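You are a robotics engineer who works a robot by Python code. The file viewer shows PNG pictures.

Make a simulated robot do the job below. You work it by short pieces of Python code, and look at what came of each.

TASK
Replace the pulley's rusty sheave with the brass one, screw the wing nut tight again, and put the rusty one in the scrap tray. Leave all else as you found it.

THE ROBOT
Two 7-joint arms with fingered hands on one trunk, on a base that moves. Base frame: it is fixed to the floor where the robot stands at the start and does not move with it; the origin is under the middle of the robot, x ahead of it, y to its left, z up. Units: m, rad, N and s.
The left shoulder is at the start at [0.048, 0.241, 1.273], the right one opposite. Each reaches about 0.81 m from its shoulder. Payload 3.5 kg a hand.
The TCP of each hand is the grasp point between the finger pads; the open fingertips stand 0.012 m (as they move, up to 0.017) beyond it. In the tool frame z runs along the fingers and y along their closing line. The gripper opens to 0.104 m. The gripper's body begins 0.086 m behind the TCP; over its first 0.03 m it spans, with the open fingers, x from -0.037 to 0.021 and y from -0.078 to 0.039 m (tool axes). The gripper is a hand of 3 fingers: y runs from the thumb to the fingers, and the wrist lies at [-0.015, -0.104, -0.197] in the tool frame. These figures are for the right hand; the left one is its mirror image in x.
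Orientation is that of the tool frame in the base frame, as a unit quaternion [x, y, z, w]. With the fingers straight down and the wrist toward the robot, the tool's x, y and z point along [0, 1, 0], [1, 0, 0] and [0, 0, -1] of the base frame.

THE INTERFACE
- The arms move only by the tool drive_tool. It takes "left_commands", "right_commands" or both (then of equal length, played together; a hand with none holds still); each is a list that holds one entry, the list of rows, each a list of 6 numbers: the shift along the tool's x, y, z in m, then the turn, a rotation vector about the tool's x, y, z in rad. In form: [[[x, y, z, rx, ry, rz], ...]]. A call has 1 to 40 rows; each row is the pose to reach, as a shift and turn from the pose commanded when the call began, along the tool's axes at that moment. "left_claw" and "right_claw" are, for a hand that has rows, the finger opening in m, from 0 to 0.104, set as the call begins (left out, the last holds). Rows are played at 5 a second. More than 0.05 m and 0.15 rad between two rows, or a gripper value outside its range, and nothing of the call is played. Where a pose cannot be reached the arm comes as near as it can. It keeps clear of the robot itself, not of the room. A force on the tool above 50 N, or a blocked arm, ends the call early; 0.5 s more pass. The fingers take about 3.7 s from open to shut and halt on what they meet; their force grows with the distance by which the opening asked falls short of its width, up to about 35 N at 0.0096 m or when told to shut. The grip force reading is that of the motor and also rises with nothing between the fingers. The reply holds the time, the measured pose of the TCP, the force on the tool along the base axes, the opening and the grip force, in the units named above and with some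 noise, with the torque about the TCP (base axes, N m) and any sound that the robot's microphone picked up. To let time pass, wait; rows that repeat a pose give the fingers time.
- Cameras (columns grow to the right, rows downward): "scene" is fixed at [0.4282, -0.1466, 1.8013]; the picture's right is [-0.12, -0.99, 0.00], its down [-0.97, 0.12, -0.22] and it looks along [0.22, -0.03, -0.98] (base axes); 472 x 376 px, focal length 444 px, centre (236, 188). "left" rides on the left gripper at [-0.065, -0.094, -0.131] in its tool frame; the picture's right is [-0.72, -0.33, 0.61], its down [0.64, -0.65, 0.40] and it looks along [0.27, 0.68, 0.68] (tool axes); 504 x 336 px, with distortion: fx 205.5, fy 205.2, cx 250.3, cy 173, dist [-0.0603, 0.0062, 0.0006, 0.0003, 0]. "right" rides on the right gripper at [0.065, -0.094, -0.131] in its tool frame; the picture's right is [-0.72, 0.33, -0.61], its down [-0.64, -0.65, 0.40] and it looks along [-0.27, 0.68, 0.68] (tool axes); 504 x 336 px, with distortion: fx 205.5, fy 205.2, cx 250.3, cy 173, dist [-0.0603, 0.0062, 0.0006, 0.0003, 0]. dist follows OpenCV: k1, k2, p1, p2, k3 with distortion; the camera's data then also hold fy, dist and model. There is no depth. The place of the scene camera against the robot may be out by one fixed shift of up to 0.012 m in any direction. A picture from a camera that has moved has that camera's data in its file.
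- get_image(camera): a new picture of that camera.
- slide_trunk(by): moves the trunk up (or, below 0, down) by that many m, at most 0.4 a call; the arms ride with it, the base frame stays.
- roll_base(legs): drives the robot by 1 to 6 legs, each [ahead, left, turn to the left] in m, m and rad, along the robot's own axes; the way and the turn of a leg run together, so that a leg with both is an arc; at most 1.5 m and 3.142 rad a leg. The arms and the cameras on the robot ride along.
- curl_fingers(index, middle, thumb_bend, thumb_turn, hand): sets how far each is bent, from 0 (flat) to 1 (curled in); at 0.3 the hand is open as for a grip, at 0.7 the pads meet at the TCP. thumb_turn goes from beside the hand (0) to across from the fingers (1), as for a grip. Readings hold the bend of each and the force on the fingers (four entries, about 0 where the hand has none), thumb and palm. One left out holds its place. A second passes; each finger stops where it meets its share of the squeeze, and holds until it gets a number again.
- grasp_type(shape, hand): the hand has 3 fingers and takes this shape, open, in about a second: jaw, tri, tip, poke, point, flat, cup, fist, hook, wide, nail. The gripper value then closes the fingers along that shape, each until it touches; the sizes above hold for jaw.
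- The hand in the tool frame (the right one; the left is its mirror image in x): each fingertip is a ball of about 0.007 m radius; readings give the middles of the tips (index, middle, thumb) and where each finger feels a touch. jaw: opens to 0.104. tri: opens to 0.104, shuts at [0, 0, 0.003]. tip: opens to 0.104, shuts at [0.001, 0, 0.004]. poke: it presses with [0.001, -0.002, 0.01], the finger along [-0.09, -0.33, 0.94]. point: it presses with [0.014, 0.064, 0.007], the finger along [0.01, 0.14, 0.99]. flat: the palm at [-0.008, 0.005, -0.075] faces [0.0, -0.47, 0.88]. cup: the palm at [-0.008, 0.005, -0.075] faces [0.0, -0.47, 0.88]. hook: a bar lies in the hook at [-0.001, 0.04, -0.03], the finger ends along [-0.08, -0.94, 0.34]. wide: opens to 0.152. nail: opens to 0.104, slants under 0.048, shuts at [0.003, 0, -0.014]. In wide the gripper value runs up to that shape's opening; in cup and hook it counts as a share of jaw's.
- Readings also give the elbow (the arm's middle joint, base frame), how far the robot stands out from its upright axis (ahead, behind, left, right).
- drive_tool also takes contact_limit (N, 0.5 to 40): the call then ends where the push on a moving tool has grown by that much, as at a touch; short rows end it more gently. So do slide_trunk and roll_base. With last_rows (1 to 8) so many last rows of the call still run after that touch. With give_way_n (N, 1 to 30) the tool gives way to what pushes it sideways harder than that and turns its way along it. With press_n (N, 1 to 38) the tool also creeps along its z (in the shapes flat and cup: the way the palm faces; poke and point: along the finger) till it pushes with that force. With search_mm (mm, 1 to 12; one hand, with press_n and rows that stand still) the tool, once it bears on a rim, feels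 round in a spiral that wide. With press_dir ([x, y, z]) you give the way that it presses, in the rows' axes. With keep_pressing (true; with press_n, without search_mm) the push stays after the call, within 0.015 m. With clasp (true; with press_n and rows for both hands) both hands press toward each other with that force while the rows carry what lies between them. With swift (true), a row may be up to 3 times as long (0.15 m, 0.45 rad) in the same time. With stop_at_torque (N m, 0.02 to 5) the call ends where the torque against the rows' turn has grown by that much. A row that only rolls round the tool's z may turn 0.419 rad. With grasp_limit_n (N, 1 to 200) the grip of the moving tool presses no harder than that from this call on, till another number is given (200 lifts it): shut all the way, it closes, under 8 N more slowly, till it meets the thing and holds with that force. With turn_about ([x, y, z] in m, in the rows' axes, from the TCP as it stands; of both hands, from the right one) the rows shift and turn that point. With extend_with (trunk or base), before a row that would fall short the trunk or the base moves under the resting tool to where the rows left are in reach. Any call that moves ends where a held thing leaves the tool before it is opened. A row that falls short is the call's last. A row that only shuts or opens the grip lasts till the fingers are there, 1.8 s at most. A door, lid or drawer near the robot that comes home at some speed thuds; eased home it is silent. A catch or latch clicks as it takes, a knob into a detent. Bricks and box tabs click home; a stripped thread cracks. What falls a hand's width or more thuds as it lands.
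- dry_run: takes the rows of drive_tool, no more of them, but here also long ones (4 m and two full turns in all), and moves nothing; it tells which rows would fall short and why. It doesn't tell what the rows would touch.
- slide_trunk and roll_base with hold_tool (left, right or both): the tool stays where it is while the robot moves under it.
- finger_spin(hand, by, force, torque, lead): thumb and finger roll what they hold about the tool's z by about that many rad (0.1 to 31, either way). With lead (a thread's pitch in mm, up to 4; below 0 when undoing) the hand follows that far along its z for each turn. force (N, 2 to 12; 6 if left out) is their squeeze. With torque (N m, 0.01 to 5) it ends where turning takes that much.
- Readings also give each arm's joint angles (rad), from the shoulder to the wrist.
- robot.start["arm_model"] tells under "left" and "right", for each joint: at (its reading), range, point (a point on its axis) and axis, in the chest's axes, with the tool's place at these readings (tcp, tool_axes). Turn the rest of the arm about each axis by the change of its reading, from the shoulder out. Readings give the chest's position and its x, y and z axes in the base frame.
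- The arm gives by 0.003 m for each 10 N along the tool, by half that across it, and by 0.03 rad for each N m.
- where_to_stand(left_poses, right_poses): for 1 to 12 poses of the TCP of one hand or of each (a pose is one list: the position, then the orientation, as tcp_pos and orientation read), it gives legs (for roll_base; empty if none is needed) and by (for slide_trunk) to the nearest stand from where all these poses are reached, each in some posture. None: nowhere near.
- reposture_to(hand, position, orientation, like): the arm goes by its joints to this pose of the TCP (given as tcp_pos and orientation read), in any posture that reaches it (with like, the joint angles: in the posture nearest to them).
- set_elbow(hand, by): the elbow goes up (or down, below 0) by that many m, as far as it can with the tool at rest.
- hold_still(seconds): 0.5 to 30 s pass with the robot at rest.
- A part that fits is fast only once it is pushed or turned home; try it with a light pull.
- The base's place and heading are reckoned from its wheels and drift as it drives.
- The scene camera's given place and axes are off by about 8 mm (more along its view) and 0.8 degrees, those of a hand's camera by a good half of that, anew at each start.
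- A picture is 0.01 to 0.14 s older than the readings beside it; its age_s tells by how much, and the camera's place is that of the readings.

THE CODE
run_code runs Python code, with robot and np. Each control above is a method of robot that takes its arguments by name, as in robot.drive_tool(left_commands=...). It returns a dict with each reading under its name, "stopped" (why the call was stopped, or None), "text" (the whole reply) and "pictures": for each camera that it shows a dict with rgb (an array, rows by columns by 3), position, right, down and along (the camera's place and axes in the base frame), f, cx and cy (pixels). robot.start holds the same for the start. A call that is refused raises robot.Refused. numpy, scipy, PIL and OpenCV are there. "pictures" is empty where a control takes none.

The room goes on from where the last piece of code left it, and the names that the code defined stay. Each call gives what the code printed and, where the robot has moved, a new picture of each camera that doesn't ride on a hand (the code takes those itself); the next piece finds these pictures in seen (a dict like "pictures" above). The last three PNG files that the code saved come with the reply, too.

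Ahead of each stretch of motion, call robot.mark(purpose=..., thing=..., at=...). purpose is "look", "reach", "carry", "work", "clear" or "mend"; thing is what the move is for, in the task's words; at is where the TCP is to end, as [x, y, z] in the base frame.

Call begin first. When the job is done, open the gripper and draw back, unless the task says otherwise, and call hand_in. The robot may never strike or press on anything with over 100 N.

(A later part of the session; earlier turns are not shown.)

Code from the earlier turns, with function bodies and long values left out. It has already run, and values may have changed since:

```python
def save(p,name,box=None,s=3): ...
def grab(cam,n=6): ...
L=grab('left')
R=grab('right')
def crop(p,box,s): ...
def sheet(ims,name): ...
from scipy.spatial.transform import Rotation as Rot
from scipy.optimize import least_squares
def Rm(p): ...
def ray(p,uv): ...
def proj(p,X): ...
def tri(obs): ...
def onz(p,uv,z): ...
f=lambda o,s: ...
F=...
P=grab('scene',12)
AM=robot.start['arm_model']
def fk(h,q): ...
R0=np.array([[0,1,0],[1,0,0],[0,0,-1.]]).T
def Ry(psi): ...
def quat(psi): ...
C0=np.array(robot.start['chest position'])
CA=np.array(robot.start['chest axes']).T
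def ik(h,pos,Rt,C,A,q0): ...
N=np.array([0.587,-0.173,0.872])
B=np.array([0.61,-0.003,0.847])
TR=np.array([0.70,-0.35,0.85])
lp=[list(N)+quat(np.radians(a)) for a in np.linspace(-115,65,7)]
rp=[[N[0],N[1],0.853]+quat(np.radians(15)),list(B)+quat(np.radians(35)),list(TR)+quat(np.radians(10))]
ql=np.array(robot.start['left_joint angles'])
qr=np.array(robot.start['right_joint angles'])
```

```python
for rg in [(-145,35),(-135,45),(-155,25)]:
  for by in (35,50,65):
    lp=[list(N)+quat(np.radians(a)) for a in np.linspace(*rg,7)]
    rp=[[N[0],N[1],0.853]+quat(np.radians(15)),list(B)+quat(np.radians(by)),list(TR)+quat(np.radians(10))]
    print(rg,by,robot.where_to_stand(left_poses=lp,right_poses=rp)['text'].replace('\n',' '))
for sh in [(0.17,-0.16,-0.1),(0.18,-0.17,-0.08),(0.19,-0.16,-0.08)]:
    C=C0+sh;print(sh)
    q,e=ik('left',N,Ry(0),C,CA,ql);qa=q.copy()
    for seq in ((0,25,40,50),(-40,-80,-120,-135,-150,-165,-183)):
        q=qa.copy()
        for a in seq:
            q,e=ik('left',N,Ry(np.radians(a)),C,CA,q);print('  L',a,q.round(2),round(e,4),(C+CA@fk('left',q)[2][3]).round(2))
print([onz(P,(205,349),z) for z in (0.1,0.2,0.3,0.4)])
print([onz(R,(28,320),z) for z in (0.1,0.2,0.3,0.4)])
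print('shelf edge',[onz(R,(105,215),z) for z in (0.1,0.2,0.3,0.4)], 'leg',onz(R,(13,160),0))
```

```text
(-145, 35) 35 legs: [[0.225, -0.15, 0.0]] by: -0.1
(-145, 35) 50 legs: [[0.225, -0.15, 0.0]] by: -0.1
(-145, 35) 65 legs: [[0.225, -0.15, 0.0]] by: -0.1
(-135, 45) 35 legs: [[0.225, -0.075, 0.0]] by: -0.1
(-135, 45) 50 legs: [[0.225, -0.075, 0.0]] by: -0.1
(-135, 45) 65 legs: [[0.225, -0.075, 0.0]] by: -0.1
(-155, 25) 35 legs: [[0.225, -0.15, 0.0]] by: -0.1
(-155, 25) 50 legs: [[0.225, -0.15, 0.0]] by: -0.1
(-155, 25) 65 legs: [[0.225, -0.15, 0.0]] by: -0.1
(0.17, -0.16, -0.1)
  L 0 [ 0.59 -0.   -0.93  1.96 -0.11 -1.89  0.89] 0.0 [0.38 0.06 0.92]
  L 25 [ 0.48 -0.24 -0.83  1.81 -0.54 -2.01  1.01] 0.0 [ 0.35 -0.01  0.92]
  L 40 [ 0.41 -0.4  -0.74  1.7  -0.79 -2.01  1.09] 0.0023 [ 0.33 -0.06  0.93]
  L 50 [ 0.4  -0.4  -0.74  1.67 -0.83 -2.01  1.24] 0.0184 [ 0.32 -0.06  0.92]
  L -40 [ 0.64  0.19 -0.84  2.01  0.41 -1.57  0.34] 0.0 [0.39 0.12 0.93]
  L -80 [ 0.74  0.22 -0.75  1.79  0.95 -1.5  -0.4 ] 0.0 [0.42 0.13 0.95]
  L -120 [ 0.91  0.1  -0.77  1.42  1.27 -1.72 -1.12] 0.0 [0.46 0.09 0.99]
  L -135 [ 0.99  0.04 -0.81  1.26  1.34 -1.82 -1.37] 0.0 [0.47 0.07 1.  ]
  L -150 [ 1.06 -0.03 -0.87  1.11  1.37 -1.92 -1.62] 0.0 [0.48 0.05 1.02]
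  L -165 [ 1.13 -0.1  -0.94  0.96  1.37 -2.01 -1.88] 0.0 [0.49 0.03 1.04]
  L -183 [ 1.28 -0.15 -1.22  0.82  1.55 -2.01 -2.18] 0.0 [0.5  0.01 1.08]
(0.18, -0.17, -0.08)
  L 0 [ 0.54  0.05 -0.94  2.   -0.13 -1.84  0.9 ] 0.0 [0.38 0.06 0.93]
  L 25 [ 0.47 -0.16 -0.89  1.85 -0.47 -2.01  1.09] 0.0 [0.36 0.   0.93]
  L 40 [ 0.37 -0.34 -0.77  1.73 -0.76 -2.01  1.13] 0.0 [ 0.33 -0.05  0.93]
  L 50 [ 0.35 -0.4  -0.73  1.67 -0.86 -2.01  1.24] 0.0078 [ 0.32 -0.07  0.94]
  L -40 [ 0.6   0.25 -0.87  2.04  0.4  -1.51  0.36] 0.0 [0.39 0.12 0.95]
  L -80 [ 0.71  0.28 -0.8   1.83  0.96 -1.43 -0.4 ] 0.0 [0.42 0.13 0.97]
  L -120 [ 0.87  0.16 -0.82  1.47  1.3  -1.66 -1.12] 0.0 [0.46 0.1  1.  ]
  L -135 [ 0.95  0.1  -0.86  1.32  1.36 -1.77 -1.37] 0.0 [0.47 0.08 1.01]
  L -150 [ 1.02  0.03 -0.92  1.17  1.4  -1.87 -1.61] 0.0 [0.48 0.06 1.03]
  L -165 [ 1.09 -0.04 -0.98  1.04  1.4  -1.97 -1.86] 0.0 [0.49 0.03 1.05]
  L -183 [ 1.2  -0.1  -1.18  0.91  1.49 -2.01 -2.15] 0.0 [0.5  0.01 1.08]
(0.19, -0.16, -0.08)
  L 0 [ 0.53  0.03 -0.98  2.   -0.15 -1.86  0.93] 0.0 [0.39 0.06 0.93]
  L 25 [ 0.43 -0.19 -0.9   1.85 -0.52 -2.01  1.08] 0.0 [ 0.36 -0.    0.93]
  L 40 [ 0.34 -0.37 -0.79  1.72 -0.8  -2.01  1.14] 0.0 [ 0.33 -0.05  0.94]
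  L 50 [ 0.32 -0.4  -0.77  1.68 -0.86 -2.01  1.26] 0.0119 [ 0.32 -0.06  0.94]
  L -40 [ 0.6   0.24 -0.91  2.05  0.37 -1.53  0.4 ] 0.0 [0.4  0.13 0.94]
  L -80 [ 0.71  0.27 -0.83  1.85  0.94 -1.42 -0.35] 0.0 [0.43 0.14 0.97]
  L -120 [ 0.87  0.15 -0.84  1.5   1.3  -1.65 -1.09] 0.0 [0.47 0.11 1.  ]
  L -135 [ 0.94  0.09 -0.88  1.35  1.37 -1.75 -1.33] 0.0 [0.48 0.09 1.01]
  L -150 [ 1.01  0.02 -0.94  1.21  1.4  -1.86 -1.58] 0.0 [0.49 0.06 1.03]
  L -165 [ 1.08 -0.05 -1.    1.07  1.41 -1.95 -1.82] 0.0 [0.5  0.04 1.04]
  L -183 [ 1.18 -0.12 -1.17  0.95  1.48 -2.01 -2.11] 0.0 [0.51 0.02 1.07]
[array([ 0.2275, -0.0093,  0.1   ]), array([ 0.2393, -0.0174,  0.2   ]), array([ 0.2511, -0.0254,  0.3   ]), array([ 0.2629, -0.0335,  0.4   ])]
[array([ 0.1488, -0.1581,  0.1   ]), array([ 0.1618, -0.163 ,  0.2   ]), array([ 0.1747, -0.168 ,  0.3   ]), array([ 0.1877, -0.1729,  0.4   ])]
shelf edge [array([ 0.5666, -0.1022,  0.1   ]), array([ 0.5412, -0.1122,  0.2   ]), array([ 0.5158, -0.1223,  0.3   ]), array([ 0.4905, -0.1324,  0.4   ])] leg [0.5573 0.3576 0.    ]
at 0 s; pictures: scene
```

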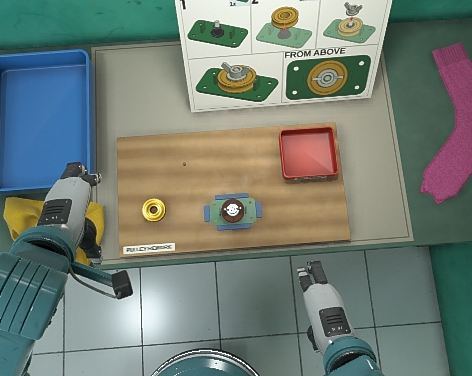

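```python
P0,L0,R0p=P,L,R
S=robot.start
def show(r,h=None):
    global S
    S=r
    print('t',r['t'],'stopped',r['stopped'])
    for hh in ([h] if h else ['left','right']):
        Rq=Rot.from_quat(r[hh+'_orientation']).as_matrix()
        print(hh,r[hh+'_tcp_pos'],'yaw %.1f'%np.degrees(np.arctan2(Rq[1,1],Rq[0,1])),'z',Rq[:2,2].round(3),'F',r[hh+'_contact_force'],'M',r[hh+'_moment'],'gap',r[hh+'_finger_gap'],'grip',r[hh+'_grip_force'])
        print('   ff',r[hh+'_finger forces'],'tips',r[hh+'_fingertips'])
robot.mark(purpose='reach',thing='wing nut',at=[0.587,-0.173,0.875])
r=robot.roll_base(legs=[[0.21,-0.14,0.0]]);print(r['text']);S=r
L1=grab('left');R1=grab('right')
save(L1,'l.png',s=2);save(R1,'r.png',s=2)
views=[dict(cam='left',p=L0,S=robot.start),dict(cam='right',p=R0p,S=robot.start),dict(cam='left',p=L1,S=r),dict(cam='right',p=R1,S=r)]
```

```text
t: 2.1
left_tcp_pos: [0.7639, -0.1161, 1.1634]
left_orientation: [0.707, 0.707, -0.001, -0.001]
left_contact_force: [0.4, 0.0, 0.1]
left_moment: [0.0, 0.0, -0.02]
left_finger_gap: 0.1035
left_grip_force: 0.0
left_shape: jaw
left_bend: [0.3, 0.3, 0.3, 0.97]
left_finger forces: [0.0, 0.0, 0.1, 0.0, 0.1, 0.0]
left_fingertips: [[-0.0066, 0.0579, 0.003], [0.0108, 0.0595, 0.0033], [-0.0002, -0.0583, 0.0027]]
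left_joint angles: [1.171, -0.133, -0.531, 1.538, 0.126, -1.984, 0.586]
left_elbow: [0.5334, 0.0441, 1.1582]
right_tcp_pos: [0.592, -0.4192, 1.0578]
right_orientation: [0.707, 0.707, 0.0, 0.0]
right_contact_force: [0.4, 0.4, -0.5]
right_moment: [-0.01, 0.0, -0.01]
right_finger_gap: 0.1038
right_grip_force: 0.0
right_shape: jaw
right_bend: [0.3, 0.3, 0.3, 0.97]
right_finger forces: [0.1, 0.0, 0.0, 0.2, 0.0, 0.1]
right_fingertips: [[0.0057, 0.0582, 0.0029], [-0.0105, 0.0594, 0.0041], [0.0004, -0.0594, 0.0021]]
right_joint angles: [0.358, 0.562, 0.003, 2.508, 0.583, -2.009, 0.49]
right_elbow: [0.3548, -0.5439, 1.0342]
trunk travel left (down, up): [-0.368, 0.386]
robot x, y, heading: [0.2097, -0.1429, 0.002]
stands out: [0.632, 0.24, 0.3, 0.472]
chest position: [0.2376, -0.1427, 1.2747]
chest axes: [[0.9968, -0.0006, -0.0799], [0.0006, 1.0, 0.0002], [0.0799, -0.0002, 0.9968]]
at 2 s; pictures: scene, l.png, r.png
```

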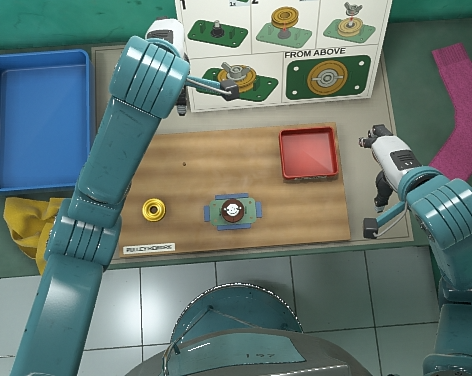

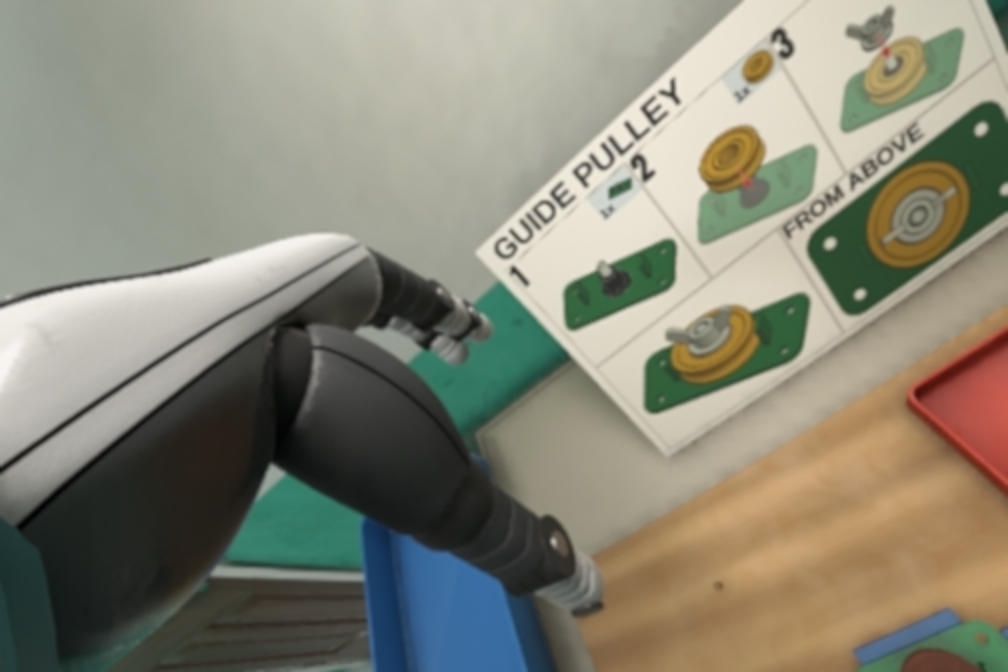

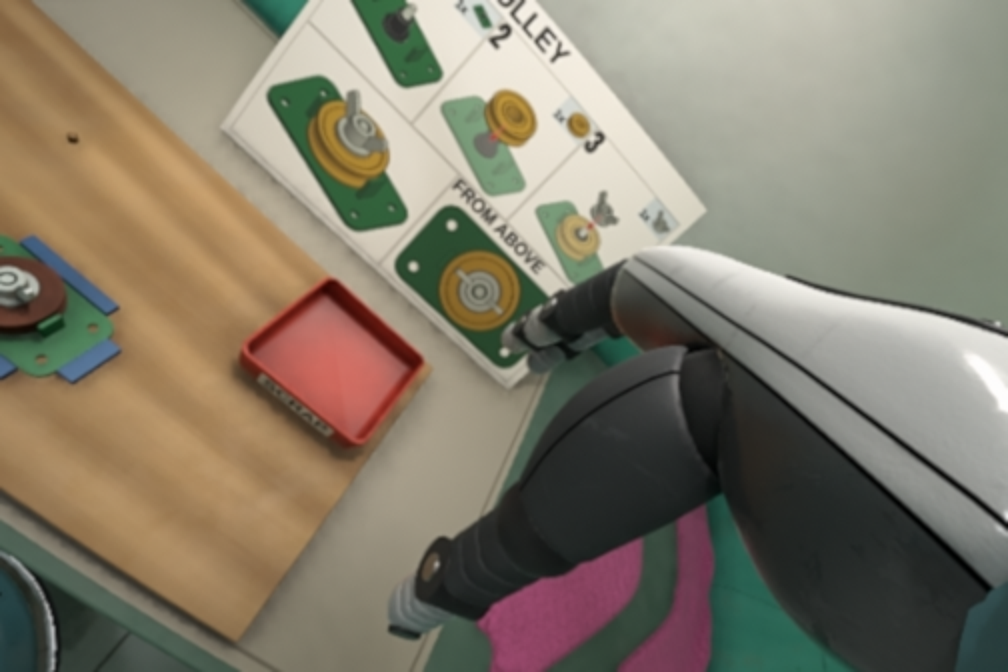

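```python
def pose(h,s=None):
    s=s or S
    return np.array(s[h+'_tcp_pos']),Rot.from_quat(s[h+'_orientation']).as_matrix()
def yawof(Rq): return np.degrees(np.arctan2(Rq[1,1],Rq[0,1]))
def rel(p0,Rr0,p,Rq): return [float(x) for x in np.r_[Rr0.T@(np.array(p)-p0),Rot.from_matrix(Rr0.T@Rq).as_rotvec()]]
Yd=lambda a:Ry(np.radians(a))
p0,Q0=pose('left')
rows=[rel(p0,Q0,N+[0,0,0.06],Yd(-3))]+[rel(p0,Q0,N,Yd(a)) for a in (-3,15,25,35,45,55,20,-20,-60,-100,-130,-140,-150,-160,-170,-179)]
print(robot.dry_run(left_commands=[rows])['text'])
p0,Q0=pose('right')
rows=[rel(p0,Q0,p,Yd(a)) for p,a in [(N+[0,0,0.05],15),(N-[0,0,0.02],15),(N+[0,0,0.05],15),(TR+[0,0,0.06],10),(TR,10),(TR+[0,0,0.07],10),(B+[0,0,0.07],45),(B,45)]]
print(robot.dry_run(right_commands=[rows])['text'])
```

```text
every row is in reach
left fingertips at the last pose, as now bent (base frame): [[0.529, -0.167, 0.869], [0.528, -0.184, 0.868], [0.646, -0.171, 0.87]]
every row is in reach
right fingertips at the last pose, as now bent (base frame): [[0.646, 0.043, 0.845], [0.659, 0.032, 0.844], [0.568, -0.044, 0.846]]
at 2 s; pictures: scene
```

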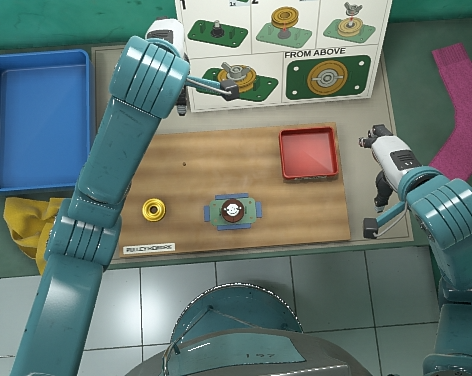

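```python
from scipy.spatial.transform import Slerp
CMD={h:pose(h) for h in('left','right')}
def ease(n):
    t=np.arange(1,n+1)/n; return 0.5*t+0.5*(3*t*t-2*t**3)
def path(h,pts,Q,n=None,step=0.035,rstep=0.11,smooth=3):
    p0,Q0=CMD[h];W=np.array([p0]+[np.array(p) for p in pts])
    for _ in range(smooth):
        if len(W)>2:
            X=[W[0]]
            for i in range(len(W)-1):
                if i>0:X.append(.75*W[i]+.25*W[i+1])
                if i<len(W)-2:X.append(.25*W[i]+.75*W[i+1])
            W=np.array(X+[W[-1]])
    s=np.r_[0,np.cumsum(np.linalg.norm(np.diff(W,axis=0),axis=1)+1e-9)]
    rv=Rot.from_matrix(Q0.T@Q).as_rotvec()
    if n is None:n=int(max(2,np.ceil(s[-1]/step),np.ceil(np.linalg.norm(rv)/rstep)))
    return [(np.array([np.interp(u*s[-1],s,W[:,k]) for k in range(3)]),Q0@Rot.from_rotvec(rv*u).as_matrix()) for u in ease(n)]
def play(left=None,right=None,quiet=False,**kw):
    global S
    a={}
    for h,t in(('left',left),('right',right)):
        if t: a[h+'_commands']=[[rel(*CMD[h],p,Q) for p,Q in t]]
    r=robot.drive_tool(**a,**kw);S=r
    for h,t in(('left',left),('right',right)):
        if t:
            CMD[h]=t[-1] if not(r['stopped'] or 'press_n' in kw or 'give_way_n' in kw) else pose(h,r)
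            if not quiet: show(r,h)
    return r
def look(cam,n=5):
    p=grab(cam,n);views.append(dict(cam=cam,p=p,S=S));return p
robot.mark(purpose='reach',thing='wing nut',at=[0.587,-0.173,0.92])
r=play(left=path('left',[[0.6,-0.173,1.0],[0.587,-0.173,0.92]],Yd(-3),n=11),right=path('right',[[0.57,-0.41,0.94]],Yd(20),n=11),left_claw=0.05,right_claw=0.07)
print(r['text'])
L2=look('left');R2=look('right');save(L2,'l.png',s=3);save(R2,'r.png',s=3)
```

```text
t 4.8 stopped None
left [0.5871, -0.1725, 0.9192] yaw -2.9 z [0.002 0.004] F [-0.2, 0.5, 0.1] M [0.01, -0.02, -0.03] gap 0.0494 grip 0.0
   ff [0.0, 0.0, 0.1, 0.0, 0.0, 0.1] tips [[-0.0061, 0.0323, 0.0039], [0.0117, 0.0326, 0.0038], [0.0003, -0.0327, 0.0028]]
t 4.8 stopped None
right [0.5699, -0.4088, 0.9394] yaw 20.1 z [-0.004 -0.002] F [1.1, -0.3, -0.6] M [0.0, 0.01, -0.01] gap 0.0703 grip 0.0
   ff [0.1, 0.0, 0.0, 0.0, 0.1, 0.1] tips [[0.0057, 0.0424, 0.0041], [-0.0111, 0.0411, 0.0041], [0.0001, -0.0434, 0.0034]]
t: 4.8
left_tcp_pos: [0.5871, -0.1725, 0.9192]
left_orientation: [0.725, 0.689, 0.002, -0.001]
left_contact_force: [-0.2, 0.5, 0.1]
left_moment: [0.01, -0.02, -0.03]
left_finger_gap: 0.0494
left_grip_force: 0.0
left_shape: jaw
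left_bend: [0.51, 0.51, 0.52, 1.0]
left_finger forces: [0.0, 0.0, 0.1, 0.0, 0.0, 0.1]
left_fingertips: [[-0.0061, 0.0323, 0.0039], [0.0117, 0.0326, 0.0038], [0.0003, -0.0327, 0.0028]]
left_joint angles: [0.991, 0.187, -1.517, 1.96, 0.281, -1.752, 1.532]
left_elbow: [0.4964, 0.1277, 1.0881]
right_tcp_pos: [0.5699, -0.4088, 0.9394]
right_orientation: [0.573, 0.82, -0.002, -0.001]
right_contact_force: [1.1, -0.3, -0.6]
right_moment: [0.0, 0.01, -0.01]
right_finger_gap: 0.0703
right_grip_force: 0.0
right_shape: jaw
right_bend: [0.43, 0.43, 0.43, 0.99]
right_finger forces: [0.1, 0.0, 0.0, 0.0, 0.1, 0.1]
right_fingertips: [[0.0057, 0.0424, 0.0041], [-0.0111, 0.0411, 0.0041], [0.0001, -0.0434, 0.0034]]
right_joint angles: [-0.108, 0.712, -0.005, 2.381, 0.66, -1.36, 0.182]
right_elbow: [0.2427, -0.5809, 1.046]
left joints allow a turn about the tool's z of: [4.189, -1.396]
right joints allow a turn about the tool's z of: [1.396, -4.014]
trunk travel left (down, up): [-0.368, 0.386]
robot x, y, heading: [0.2101, -0.1432, 0.002]
stands out: [0.445, 0.24, 0.325, 0.512]
chest position: [0.2373, -0.1427, 1.2747]
chest axes: [[0.9968, -0.0006, -0.0793], [0.0006, 1.0, 0.0], [0.0793, 0.0, 0.9968]]
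at 5 s; pictures: scene, l.png, r.png
```

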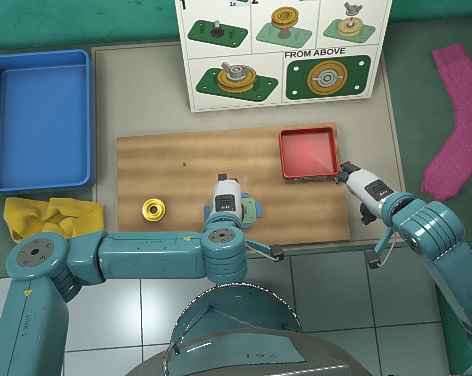

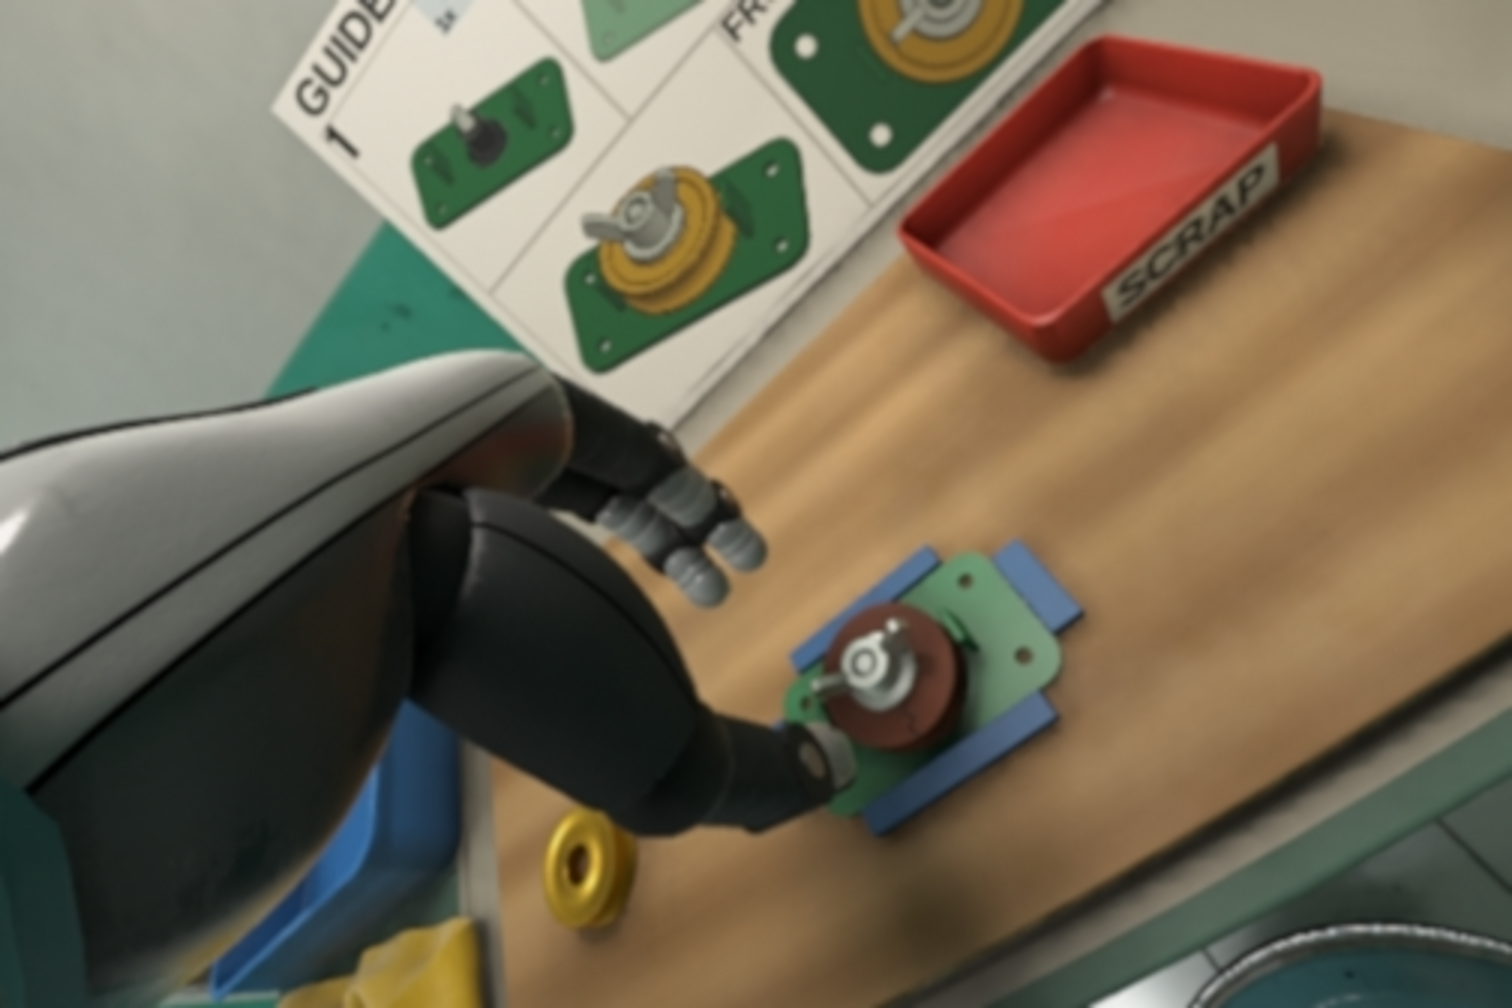

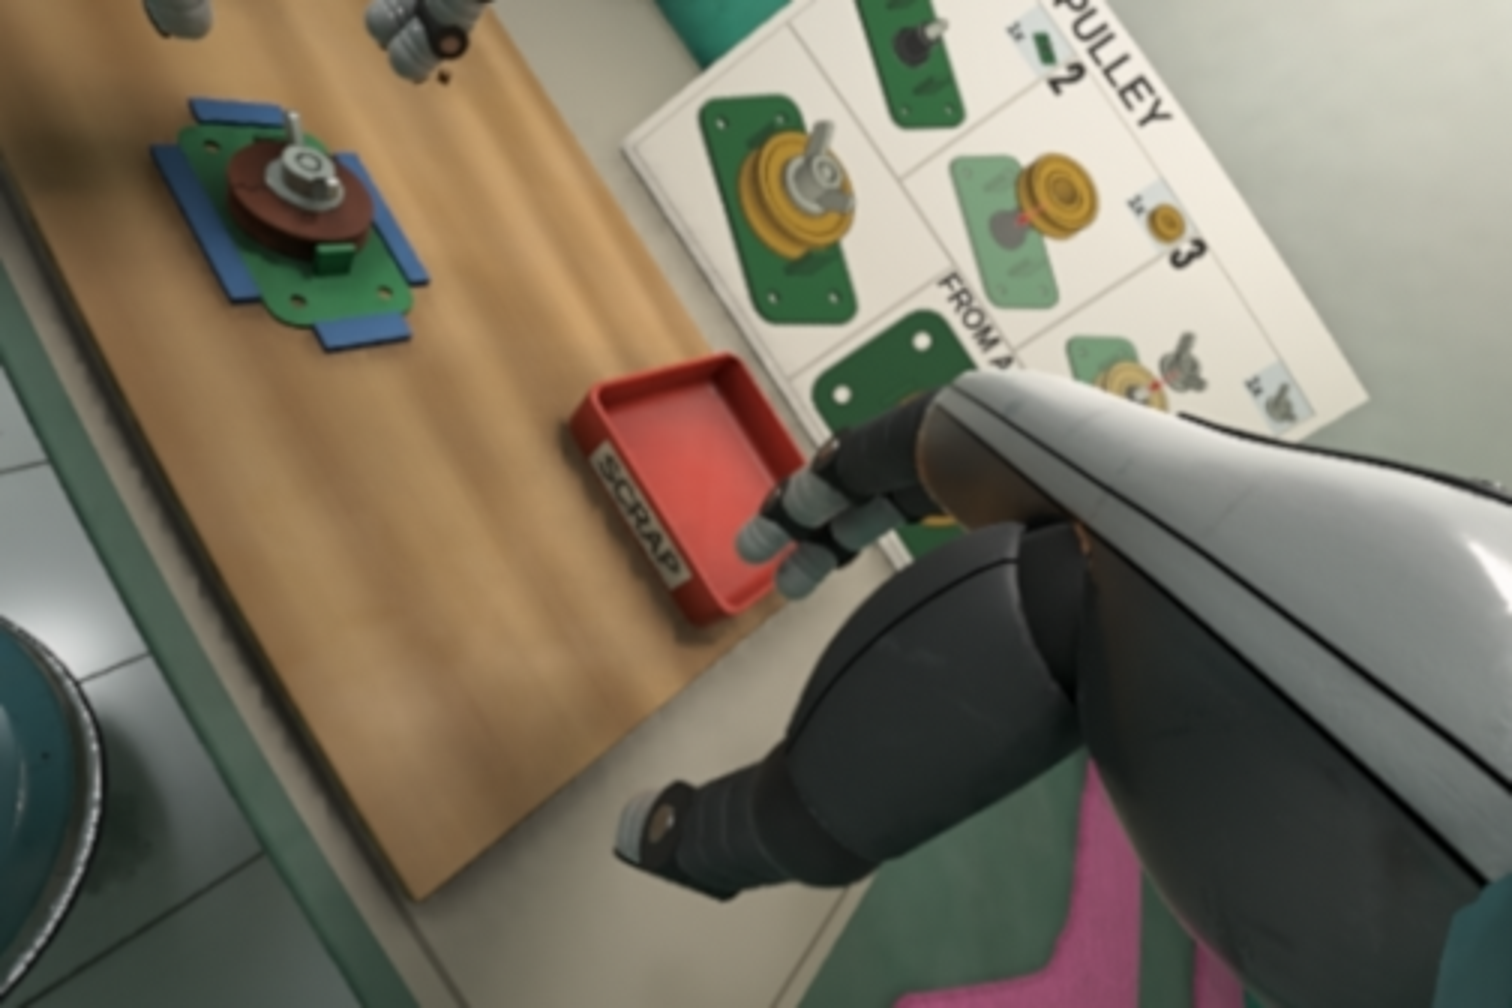

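```python
from PIL import ImageDraw
def tipsW(h,s):
    p,Q=pose(h,s);return p+np.array(s[h+'_fingertips'])@Q.T
def zoom(p,box,s,pts=None,curves=(),g=0.8):
    q=dict(p);q['rgb']=255*(p['rgb']/255)**g
    im=crop(q,box,s);d=ImageDraw.Draw(im)
    if pts is not None:
        for u in (proj(p,pts)-box[:2])*s: d.ellipse([u[0]-2,u[1]-2,u[0]+2,u[1]+2],fill='red')
    for c in curves:
        d.line([tuple(u) for u in (proj(p,c)-box[:2])*s],fill='cyan')
    return im
zoom(L2,(210,160,370,285),9,tipsW('left',S)).save('l.png')
zoom(R2,(40,0,170,125),9,tipsW('left',S)).save('r.png')
zoom(R2,(190,155,310,305),7,tipsW('right',S)).save('a.png')
```

```text
at 5 s; pictures: l.png, r.png, a.png
```

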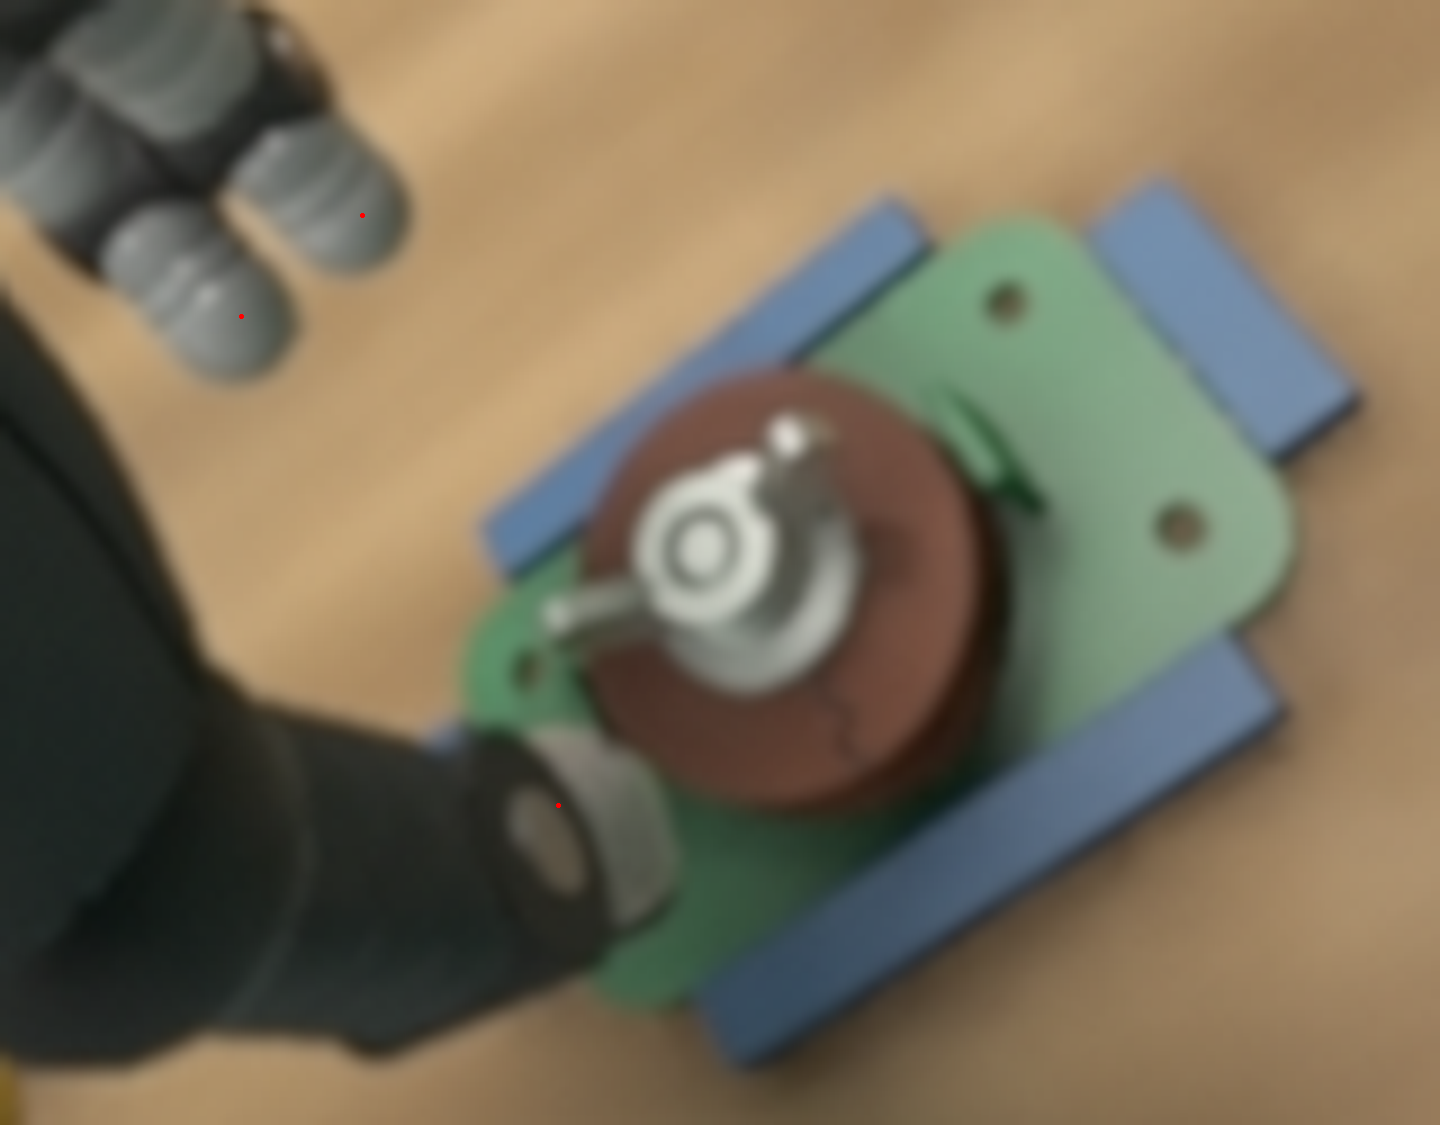

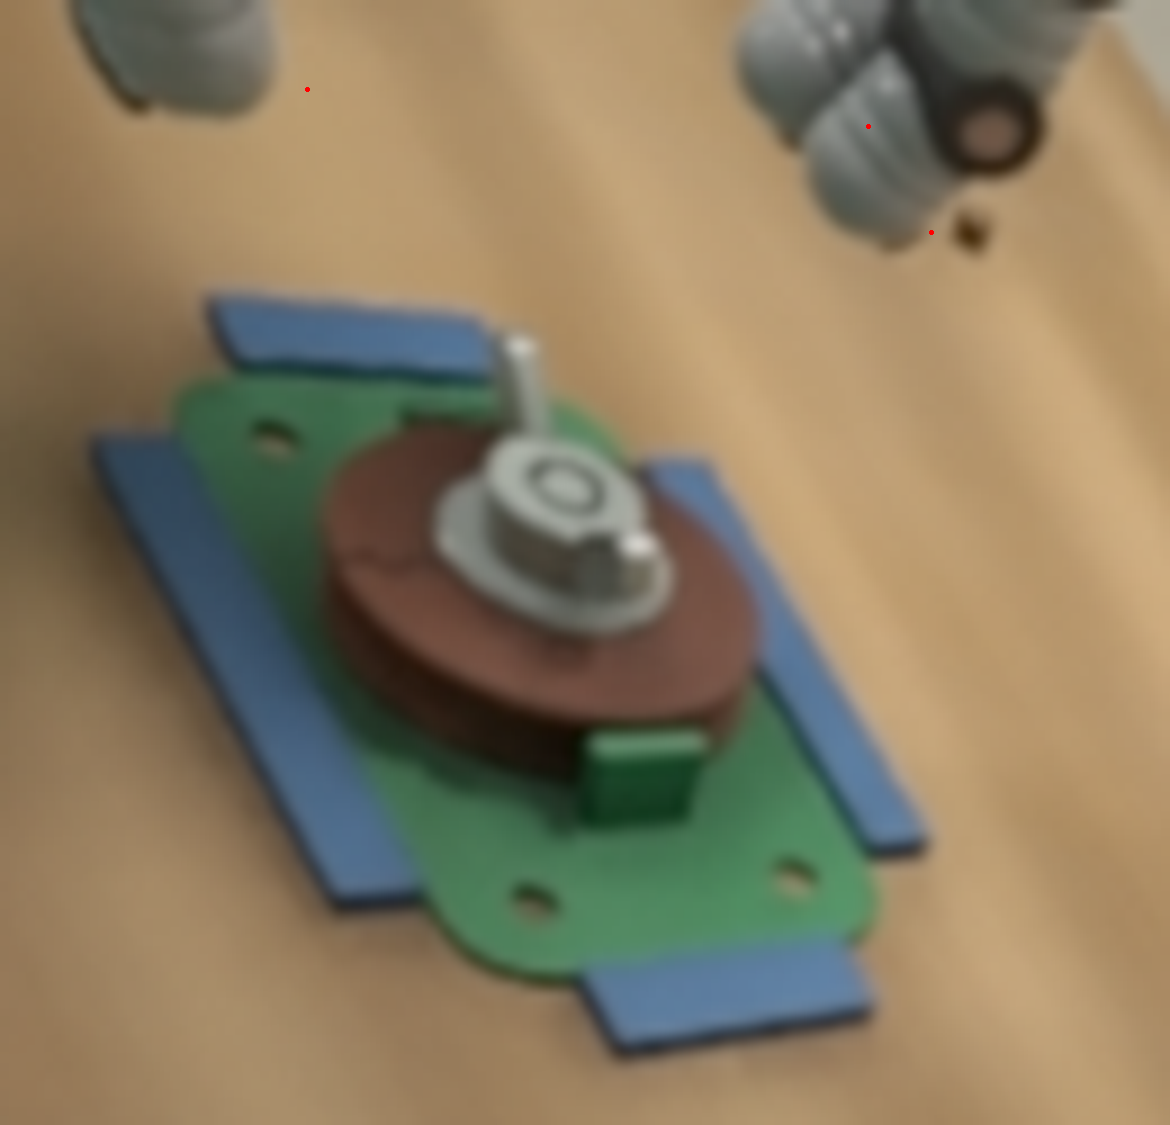

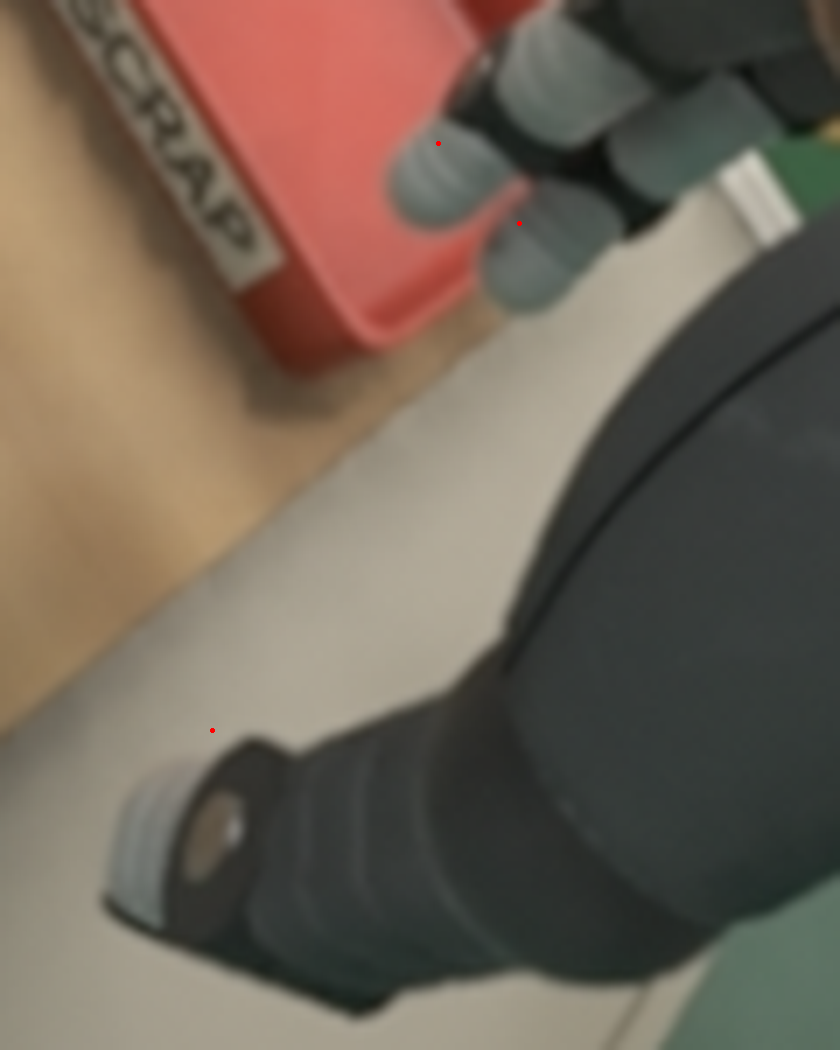

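```python
VW={'P':dict(cam='scene',p=P0,S=robot.start),'L0':views[0],'R0':views[1],'L1':views[2],'R1':views[3],'L2':views[4],'R2':views[5]}
OBS=[]
def add(v,o,s,sig=0.4,**k):
    for n,u in k.items(): OBS.append((v,n,np.array(o)+np.array(u)/s,sig))
for k,v in F.items():
    for nm,u in zip(('P','L0','R0'),v): OBS.append((nm,k,u,0.8 if k[0]=='b' and k!='brass' else 0.4))
add('L2',(210,160),9,TR=(1006,302),BR=(1181,527),TL=(526,671),stud=(702,549),wR=(787,435),wL=(558,612),c1=(893,197),c2=(478,528),c3=(1163,175),c4=(1358,392),c5=(1287,705),c6=(742,1064))
add('L2',(210,160),9,1.0,left_0=(347,212),left_1=(231,317));add('L2',(210,160),9,3,left_2=(580,830))
add('R2',(40,0),9,BL=(274,439),BR=(535,903),TR=(794,877),stud=(565,487),wL=(520,346),wR=(637,545),spot=(970,233),c1=(928,840),c2=(708,458),c3=(874,1005),c4=(620,1044),c5=(337,897),c6=(95,437))
add('R2',(40,0),9,1.2,left_0=(868,182),left_1=(795,75));add('R2',(40,0),9,2,left_2=(205,50))
add('R2',(190,155),7,1.0,right_0=(435,183),right_1=(528,264));add('R2',(190,155),7,4,right_2=(190,840))
add('P',(195,180),10,c1=(531,130),c2=(202,153),c3=(661,213),c4=(670,373),c5=(561,478),c6=(224,502))
add('L0',(390,140),9,c1=(425,105),c2=(110,318),c3=(634,90),c4=(792,203),c5=(768,372),c6=(407,597))
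add('R0',(140,100),10,c1=(632,405),c2=(386,170),c3=(670,545),c4=(587,622),c5=(432,597),c6=(148,340))
add('P',(175,0),7,hTL=(848,480),hBL=(836,647),hTR=(1304,442),hBR=(1272,610))
add('L0',(0,0),2,hTL=(779,75),hBL=(806,118),hBR=(913,30),kTL=(511,81))
add('L1',(0,0),2,hTL=(829,243),hBL=(860,294),hTR=(981,129),kTL=(476,251),spot=(718,585))
add('R0',(0,0),2,hTL=(579,226),hBL=(555,262),kTR=(756,221))
add('R1',(0,0),2,hTL=(451,225),hBL=(413,266),kTR=(706,211),spot=(72,138),TR=(93,327),BR=(41,359))
add('L2',(0,0),3,hTL=(805,46),hBL=(880,134),kTL=(272,108),brass=(577,866))
add('R2',(0,0),3,hTL=(921,341),hBL=(842,394),kTR=(1369,398))
def corr(p,e):
    q=dict(p);M=Rm(p);q['position']=p['position']+M@e[:3];M=M@Rot.from_rotvec(e[3:]).as_matrix()
    q['right'],q['down'],q['along']=M.T;return q
CI={'scene':0,'left':1,'right':2}
def bundle(prior={}):
    global CE,PT
    names=sorted({o[1] for o in OBS if '_' not in o[1]});vn=list(VW)
    X0=[tri([(VW[o[0]]['p'],o[2]) for o in OBS if o[1]==n])[0] for n in names]
    nv=len(vn)
    def cams(x):
        out={}
        for i,v in enumerate(vn):
            c=CI[VW[v]['cam']];p=corr(VW[v]['p'],x[6*c:6*c+6]+x[21+6*i:27+6*i])
            if v in('P','L0','R0'):
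                Rz=Rot.from_rotvec([0,0,x[20]]).as_matrix()
                for k in('position','right','down','along'):p[k]=Rz@p[k]
                p['position']=p['position']+[x[18],x[19],0]
            out[v]=p
        return out
    def res(x):
        cs=cams(x);X=dict(zip(names,x[21+6*nv:].reshape(-1,3)));o=[]
        for v,n,u,s in OBS:
            W=tipsW(n.split('_')[0],VW[v]['S'])[int(n[-1])] if '_' in n else X[n]
            o.append((proj(cs[v],W)[0]-u)/s)
        sg=np.r_[[.01]*3,[.01]*3,([.004]*3+[.006]*3)*2,.003,.003,.004,([.0004]*3+[.0012]*3)*nv]
        return np.concatenate(o+[x[:21+6*nv]/sg]+[(X[k]-v[0])/v[1] for k,v in prior.items()])
    s=least_squares(res,np.r_[np.zeros(21+6*nv),np.ravel(X0)],x_scale=0.001)
    CE={c:s.x[6*i:6*i+6] for c,i in CI.items()};PT=dict(zip(names,s.x[21+6*nv:].reshape(-1,3)))
    sd=np.sqrt(np.diag(np.linalg.inv(s.jac.T@s.jac)))[21+6*nv:].reshape(-1,3)
    print(CE,s.x[18:21],'rms',np.sqrt(np.mean(s.fun**2)))
    for n,d in zip(names,sd):print(n,PT[n],d)
    for i,o in enumerate(OBS):
        e=s.fun[2*i:2*i+2]
        if np.abs(e).max()>1.5 or '_' in o[1]:print(o[0],o[1],(e*o[3]).round(1))
    return cams(s.x)
CS=bundle()
```

```text
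{'scene': array([ 0.0069, -0.0021,  0.0084, -0.0033,  0.0093,  0.009 ]), 'left': array([0.    , 0.002 , 0.0083, 0.0005, 0.0031, 0.0062]), 'right': array([ 0.002 , -0.0049,  0.0124, -0.0044, -0.0051, -0.0009])} [ 0.0025 -0.0013 -0.0008] rms 0.7955187394661318
BL [ 0.5775 -0.1365  0.8356] [0.0008 0.0009 0.0012]
BR [ 0.5735 -0.2148  0.8365] [0.0008 0.0007 0.0012]
TL [ 0.612  -0.1381  0.8366] [0.001  0.0008 0.0014]
TR [ 0.6077 -0.2165  0.8362] [0.0009 0.0007 0.0012]
bBL [0.5267 0.076  0.8292] [0.0016 0.0019 0.0032]
bTL [0.7957 0.0623 0.8294] [0.0031 0.0021 0.0039]
brass [ 0.6164 -0.0071  0.8474] [0.0011 0.0011 0.0014]
c1 [ 0.6282 -0.2149  0.8382] [0.0009 0.0007 0.0012]
c2 [ 0.6327 -0.1423  0.8379] [0.0009 0.0008 0.0012]
c3 [ 0.6059 -0.2401  0.8378] [0.0009 0.0007 0.0012]
c4 [ 0.5723 -0.2378  0.8375] [0.0008 0.0007 0.0013]
c5 [ 0.5522 -0.2107  0.8374] [0.0008 0.0007 0.0012]
c6 [ 0.5563 -0.1386  0.8374] [0.0008 0.0008 0.0012]
hBL [ 0.844  -0.3516  0.8535] [0.0015 0.001  0.0013]
hBR [ 0.8388 -0.4945  0.853 ] [0.0023 0.0022 0.0029]
hTL [ 0.8757 -0.3519  0.9071] [0.0015 0.001  0.0013]
hTR [ 0.8686 -0.4947  0.9092] [0.0024 0.0025 0.0035]
kTL [ 0.9879 -0.1191  1.0854] [0.002  0.0013 0.0014]
kTR [ 0.9655 -0.5341  1.0845] [0.0046 0.002  0.0016]
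spot [ 0.713  -0.0823  0.8346] [0.0011 0.0009 0.0013]
stud [ 0.5926 -0.1762  0.8661] [0.0008 0.0007 0.0011]
wL [ 0.5941 -0.16    0.8727] [0.0008 0.0008 0.001 ]
wR [ 0.5922 -0.1928  0.8733] [0.0008 0.0007 0.0011]
L2 left_0 [ 1.4 -1.1]
L2 left_1 [ 0.3 -0.8]
L2 left_2 [-1. -1.]
R2 left_0 [0.3 0.8]
R2 left_1 [1.2 0.2]
R2 left_2 [-1.6 -2.1]
R2 right_0 [-0.5 -1.2]
R2 right_1 [-1.5 -0.6]
R2 right_2 [-1.6 -1.6]
L0 c6 [-0.  -0.7]
R0 c3 [ 0.4 -0.8]
R0 hTL [0.  1.8]
R0 hBL [-2.9 -1.3]
at 5 s; pictures: none, as the robot has not moved
```

```python
OBS=[o for o in OBS if not(o[0]=='R0' and o[1] in('hTL','hBL'))]
def circ(c,r,z,n=60):
    t=np.linspace(0,2*np.pi,n);return np.c_[c[0]+r*np.cos(t),c[1]+r*np.sin(t),np.full(n,z)]
def fitcirc(obs,x0,fix=None):
    def res(x):
        return np.r_[[np.linalg.norm(onz(p,u,x[2])[:2]-x[:2])-x[3] for p,u in obs],[] if fix is None else [10*(x[k]-v) for k,v in fix.items()]]
    s=least_squares(res,x0,x_scale=0.001);return s.x,np.std(s.fun)
a=f((210,160),9);b=f((40,0),9);st=PT['stud']
def two(A,Bq):return [(CS['L2'],a(*u)) for u in A]+[(CS['R2'],b(*u)) for u in Bq]
sv=fitcirc(two([(780,367),(900,410),(960,485),(978,580),(940,700),(860,782),(770,803),(680,780),(582,560),(620,460),(690,392)],[(322,520),(360,450),(440,422),(700,520),(758,620),(720,700),(620,722),(500,690),(400,632)]),[*st[:2],.855,.024]);print('sheave',sv)
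fl=fitcirc(two([(858,560),(835,640),(790,683),(740,695),(690,672),(662,632)],[(435,525),(460,483),(470,578),(540,620),(610,632),(660,610),(673,570)]),[*st[:2],.857,.013]);print('flange',fl)
hb=fitcirc(two([(636,555),(660,495),(700,472),(775,550),(755,600),(705,623),(660,607)],[(485,468),(505,440),(570,438),(630,478),(645,512),(560,537),(505,505)]),[*st[:2],.866,.008]);print('hub',hb)
cv=[circ(x[0],x[0][3],x[0][2]) for x in(sv,fl,hb)]+[circ(sv[0],sv[0][3],sv[0][2]-0.014)]
sheet([zoom(CS['L2'],(260,185,340,265),9,curves=cv),zoom(CS['R2'],(60,25,140,105),9,curves=cv)],'a.png')
```

```text
sheave (array([ 0.5922, -0.1768,  0.8532,  0.0248]), np.float64(0.0003692483611689869))
flange (array([ 0.5925, -0.1765,  0.8559,  0.0134]), np.float64(0.00031148283198254164))
hub (array([ 0.5923, -0.1769,  0.8667,  0.0087]), np.float64(0.00028213792085732064))
at 5 s; pictures: a.png
```

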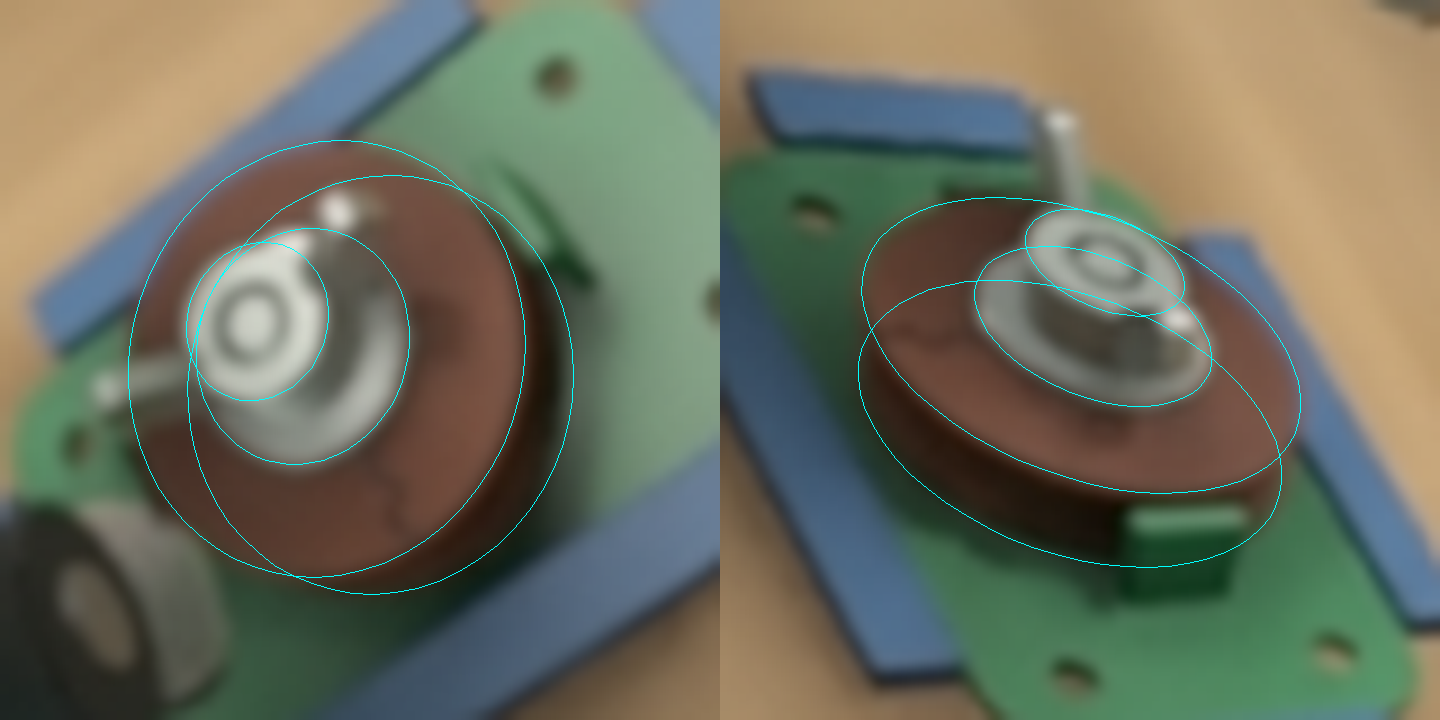

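```python
AX=np.array([0.5924,-0.1766]);OFF=np.array([0.002,0,0])
def nutpose(a,z): Q=Yd(a);return np.r_[AX,z]-Q@OFF,Q
pp,Q=nutpose(-3,0.872)
robot.mark(purpose='reach',thing='wing nut',at=list(nutpose(-3,0.8675)[0]))
r=play(left=path('left',[pp+[0,0,0.025],pp],Q,n=6),left_claw=0.034)
def cam(p,c):return corr(p,CE[c])
def both(name='a.png',cv=(),h='left',w=45,s=8,c=None):
    global Lc,Rc
    Lc=cam(look('left'),'left');Rc=cam(look('right'),'right');ims=[]
    for p in(Lc,Rc):
        u=proj(p,np.r_[AX,0.865] if c is None else c)[0].round().astype(int);u=np.clip(u,0,600);box=(int(u[0]-w),int(u[1]-w),int(u[0]+w),int(u[1]+w));print('box',box,'view',len(views))
        ims.append(zoom(p,box,s,tipsW(h,S),cv))
    sheet(ims,name)
both(cv=[circ(AX,.0248,.8532)])
```

```text
t 6.3 stopped None
left [0.593, -0.1776, 0.8715] yaw -2.9 z [0.002 0.004] F [0.4, 0.1, -0.4] M [0.02, 0.0, -0.01] gap 0.0336 grip 0.0
   ff [0.0, 0.0, 0.0, 0.0, 0.1, 0.0] tips [[-0.0058, 0.0237, 0.0046], [0.0109, 0.0237, 0.004], [0.0006, -0.0242, 0.0034]]
box (216, 172, 306, 262) view 8
box (58, 11, 148, 101) view 8
at 6 s; pictures: scene, a.png
```

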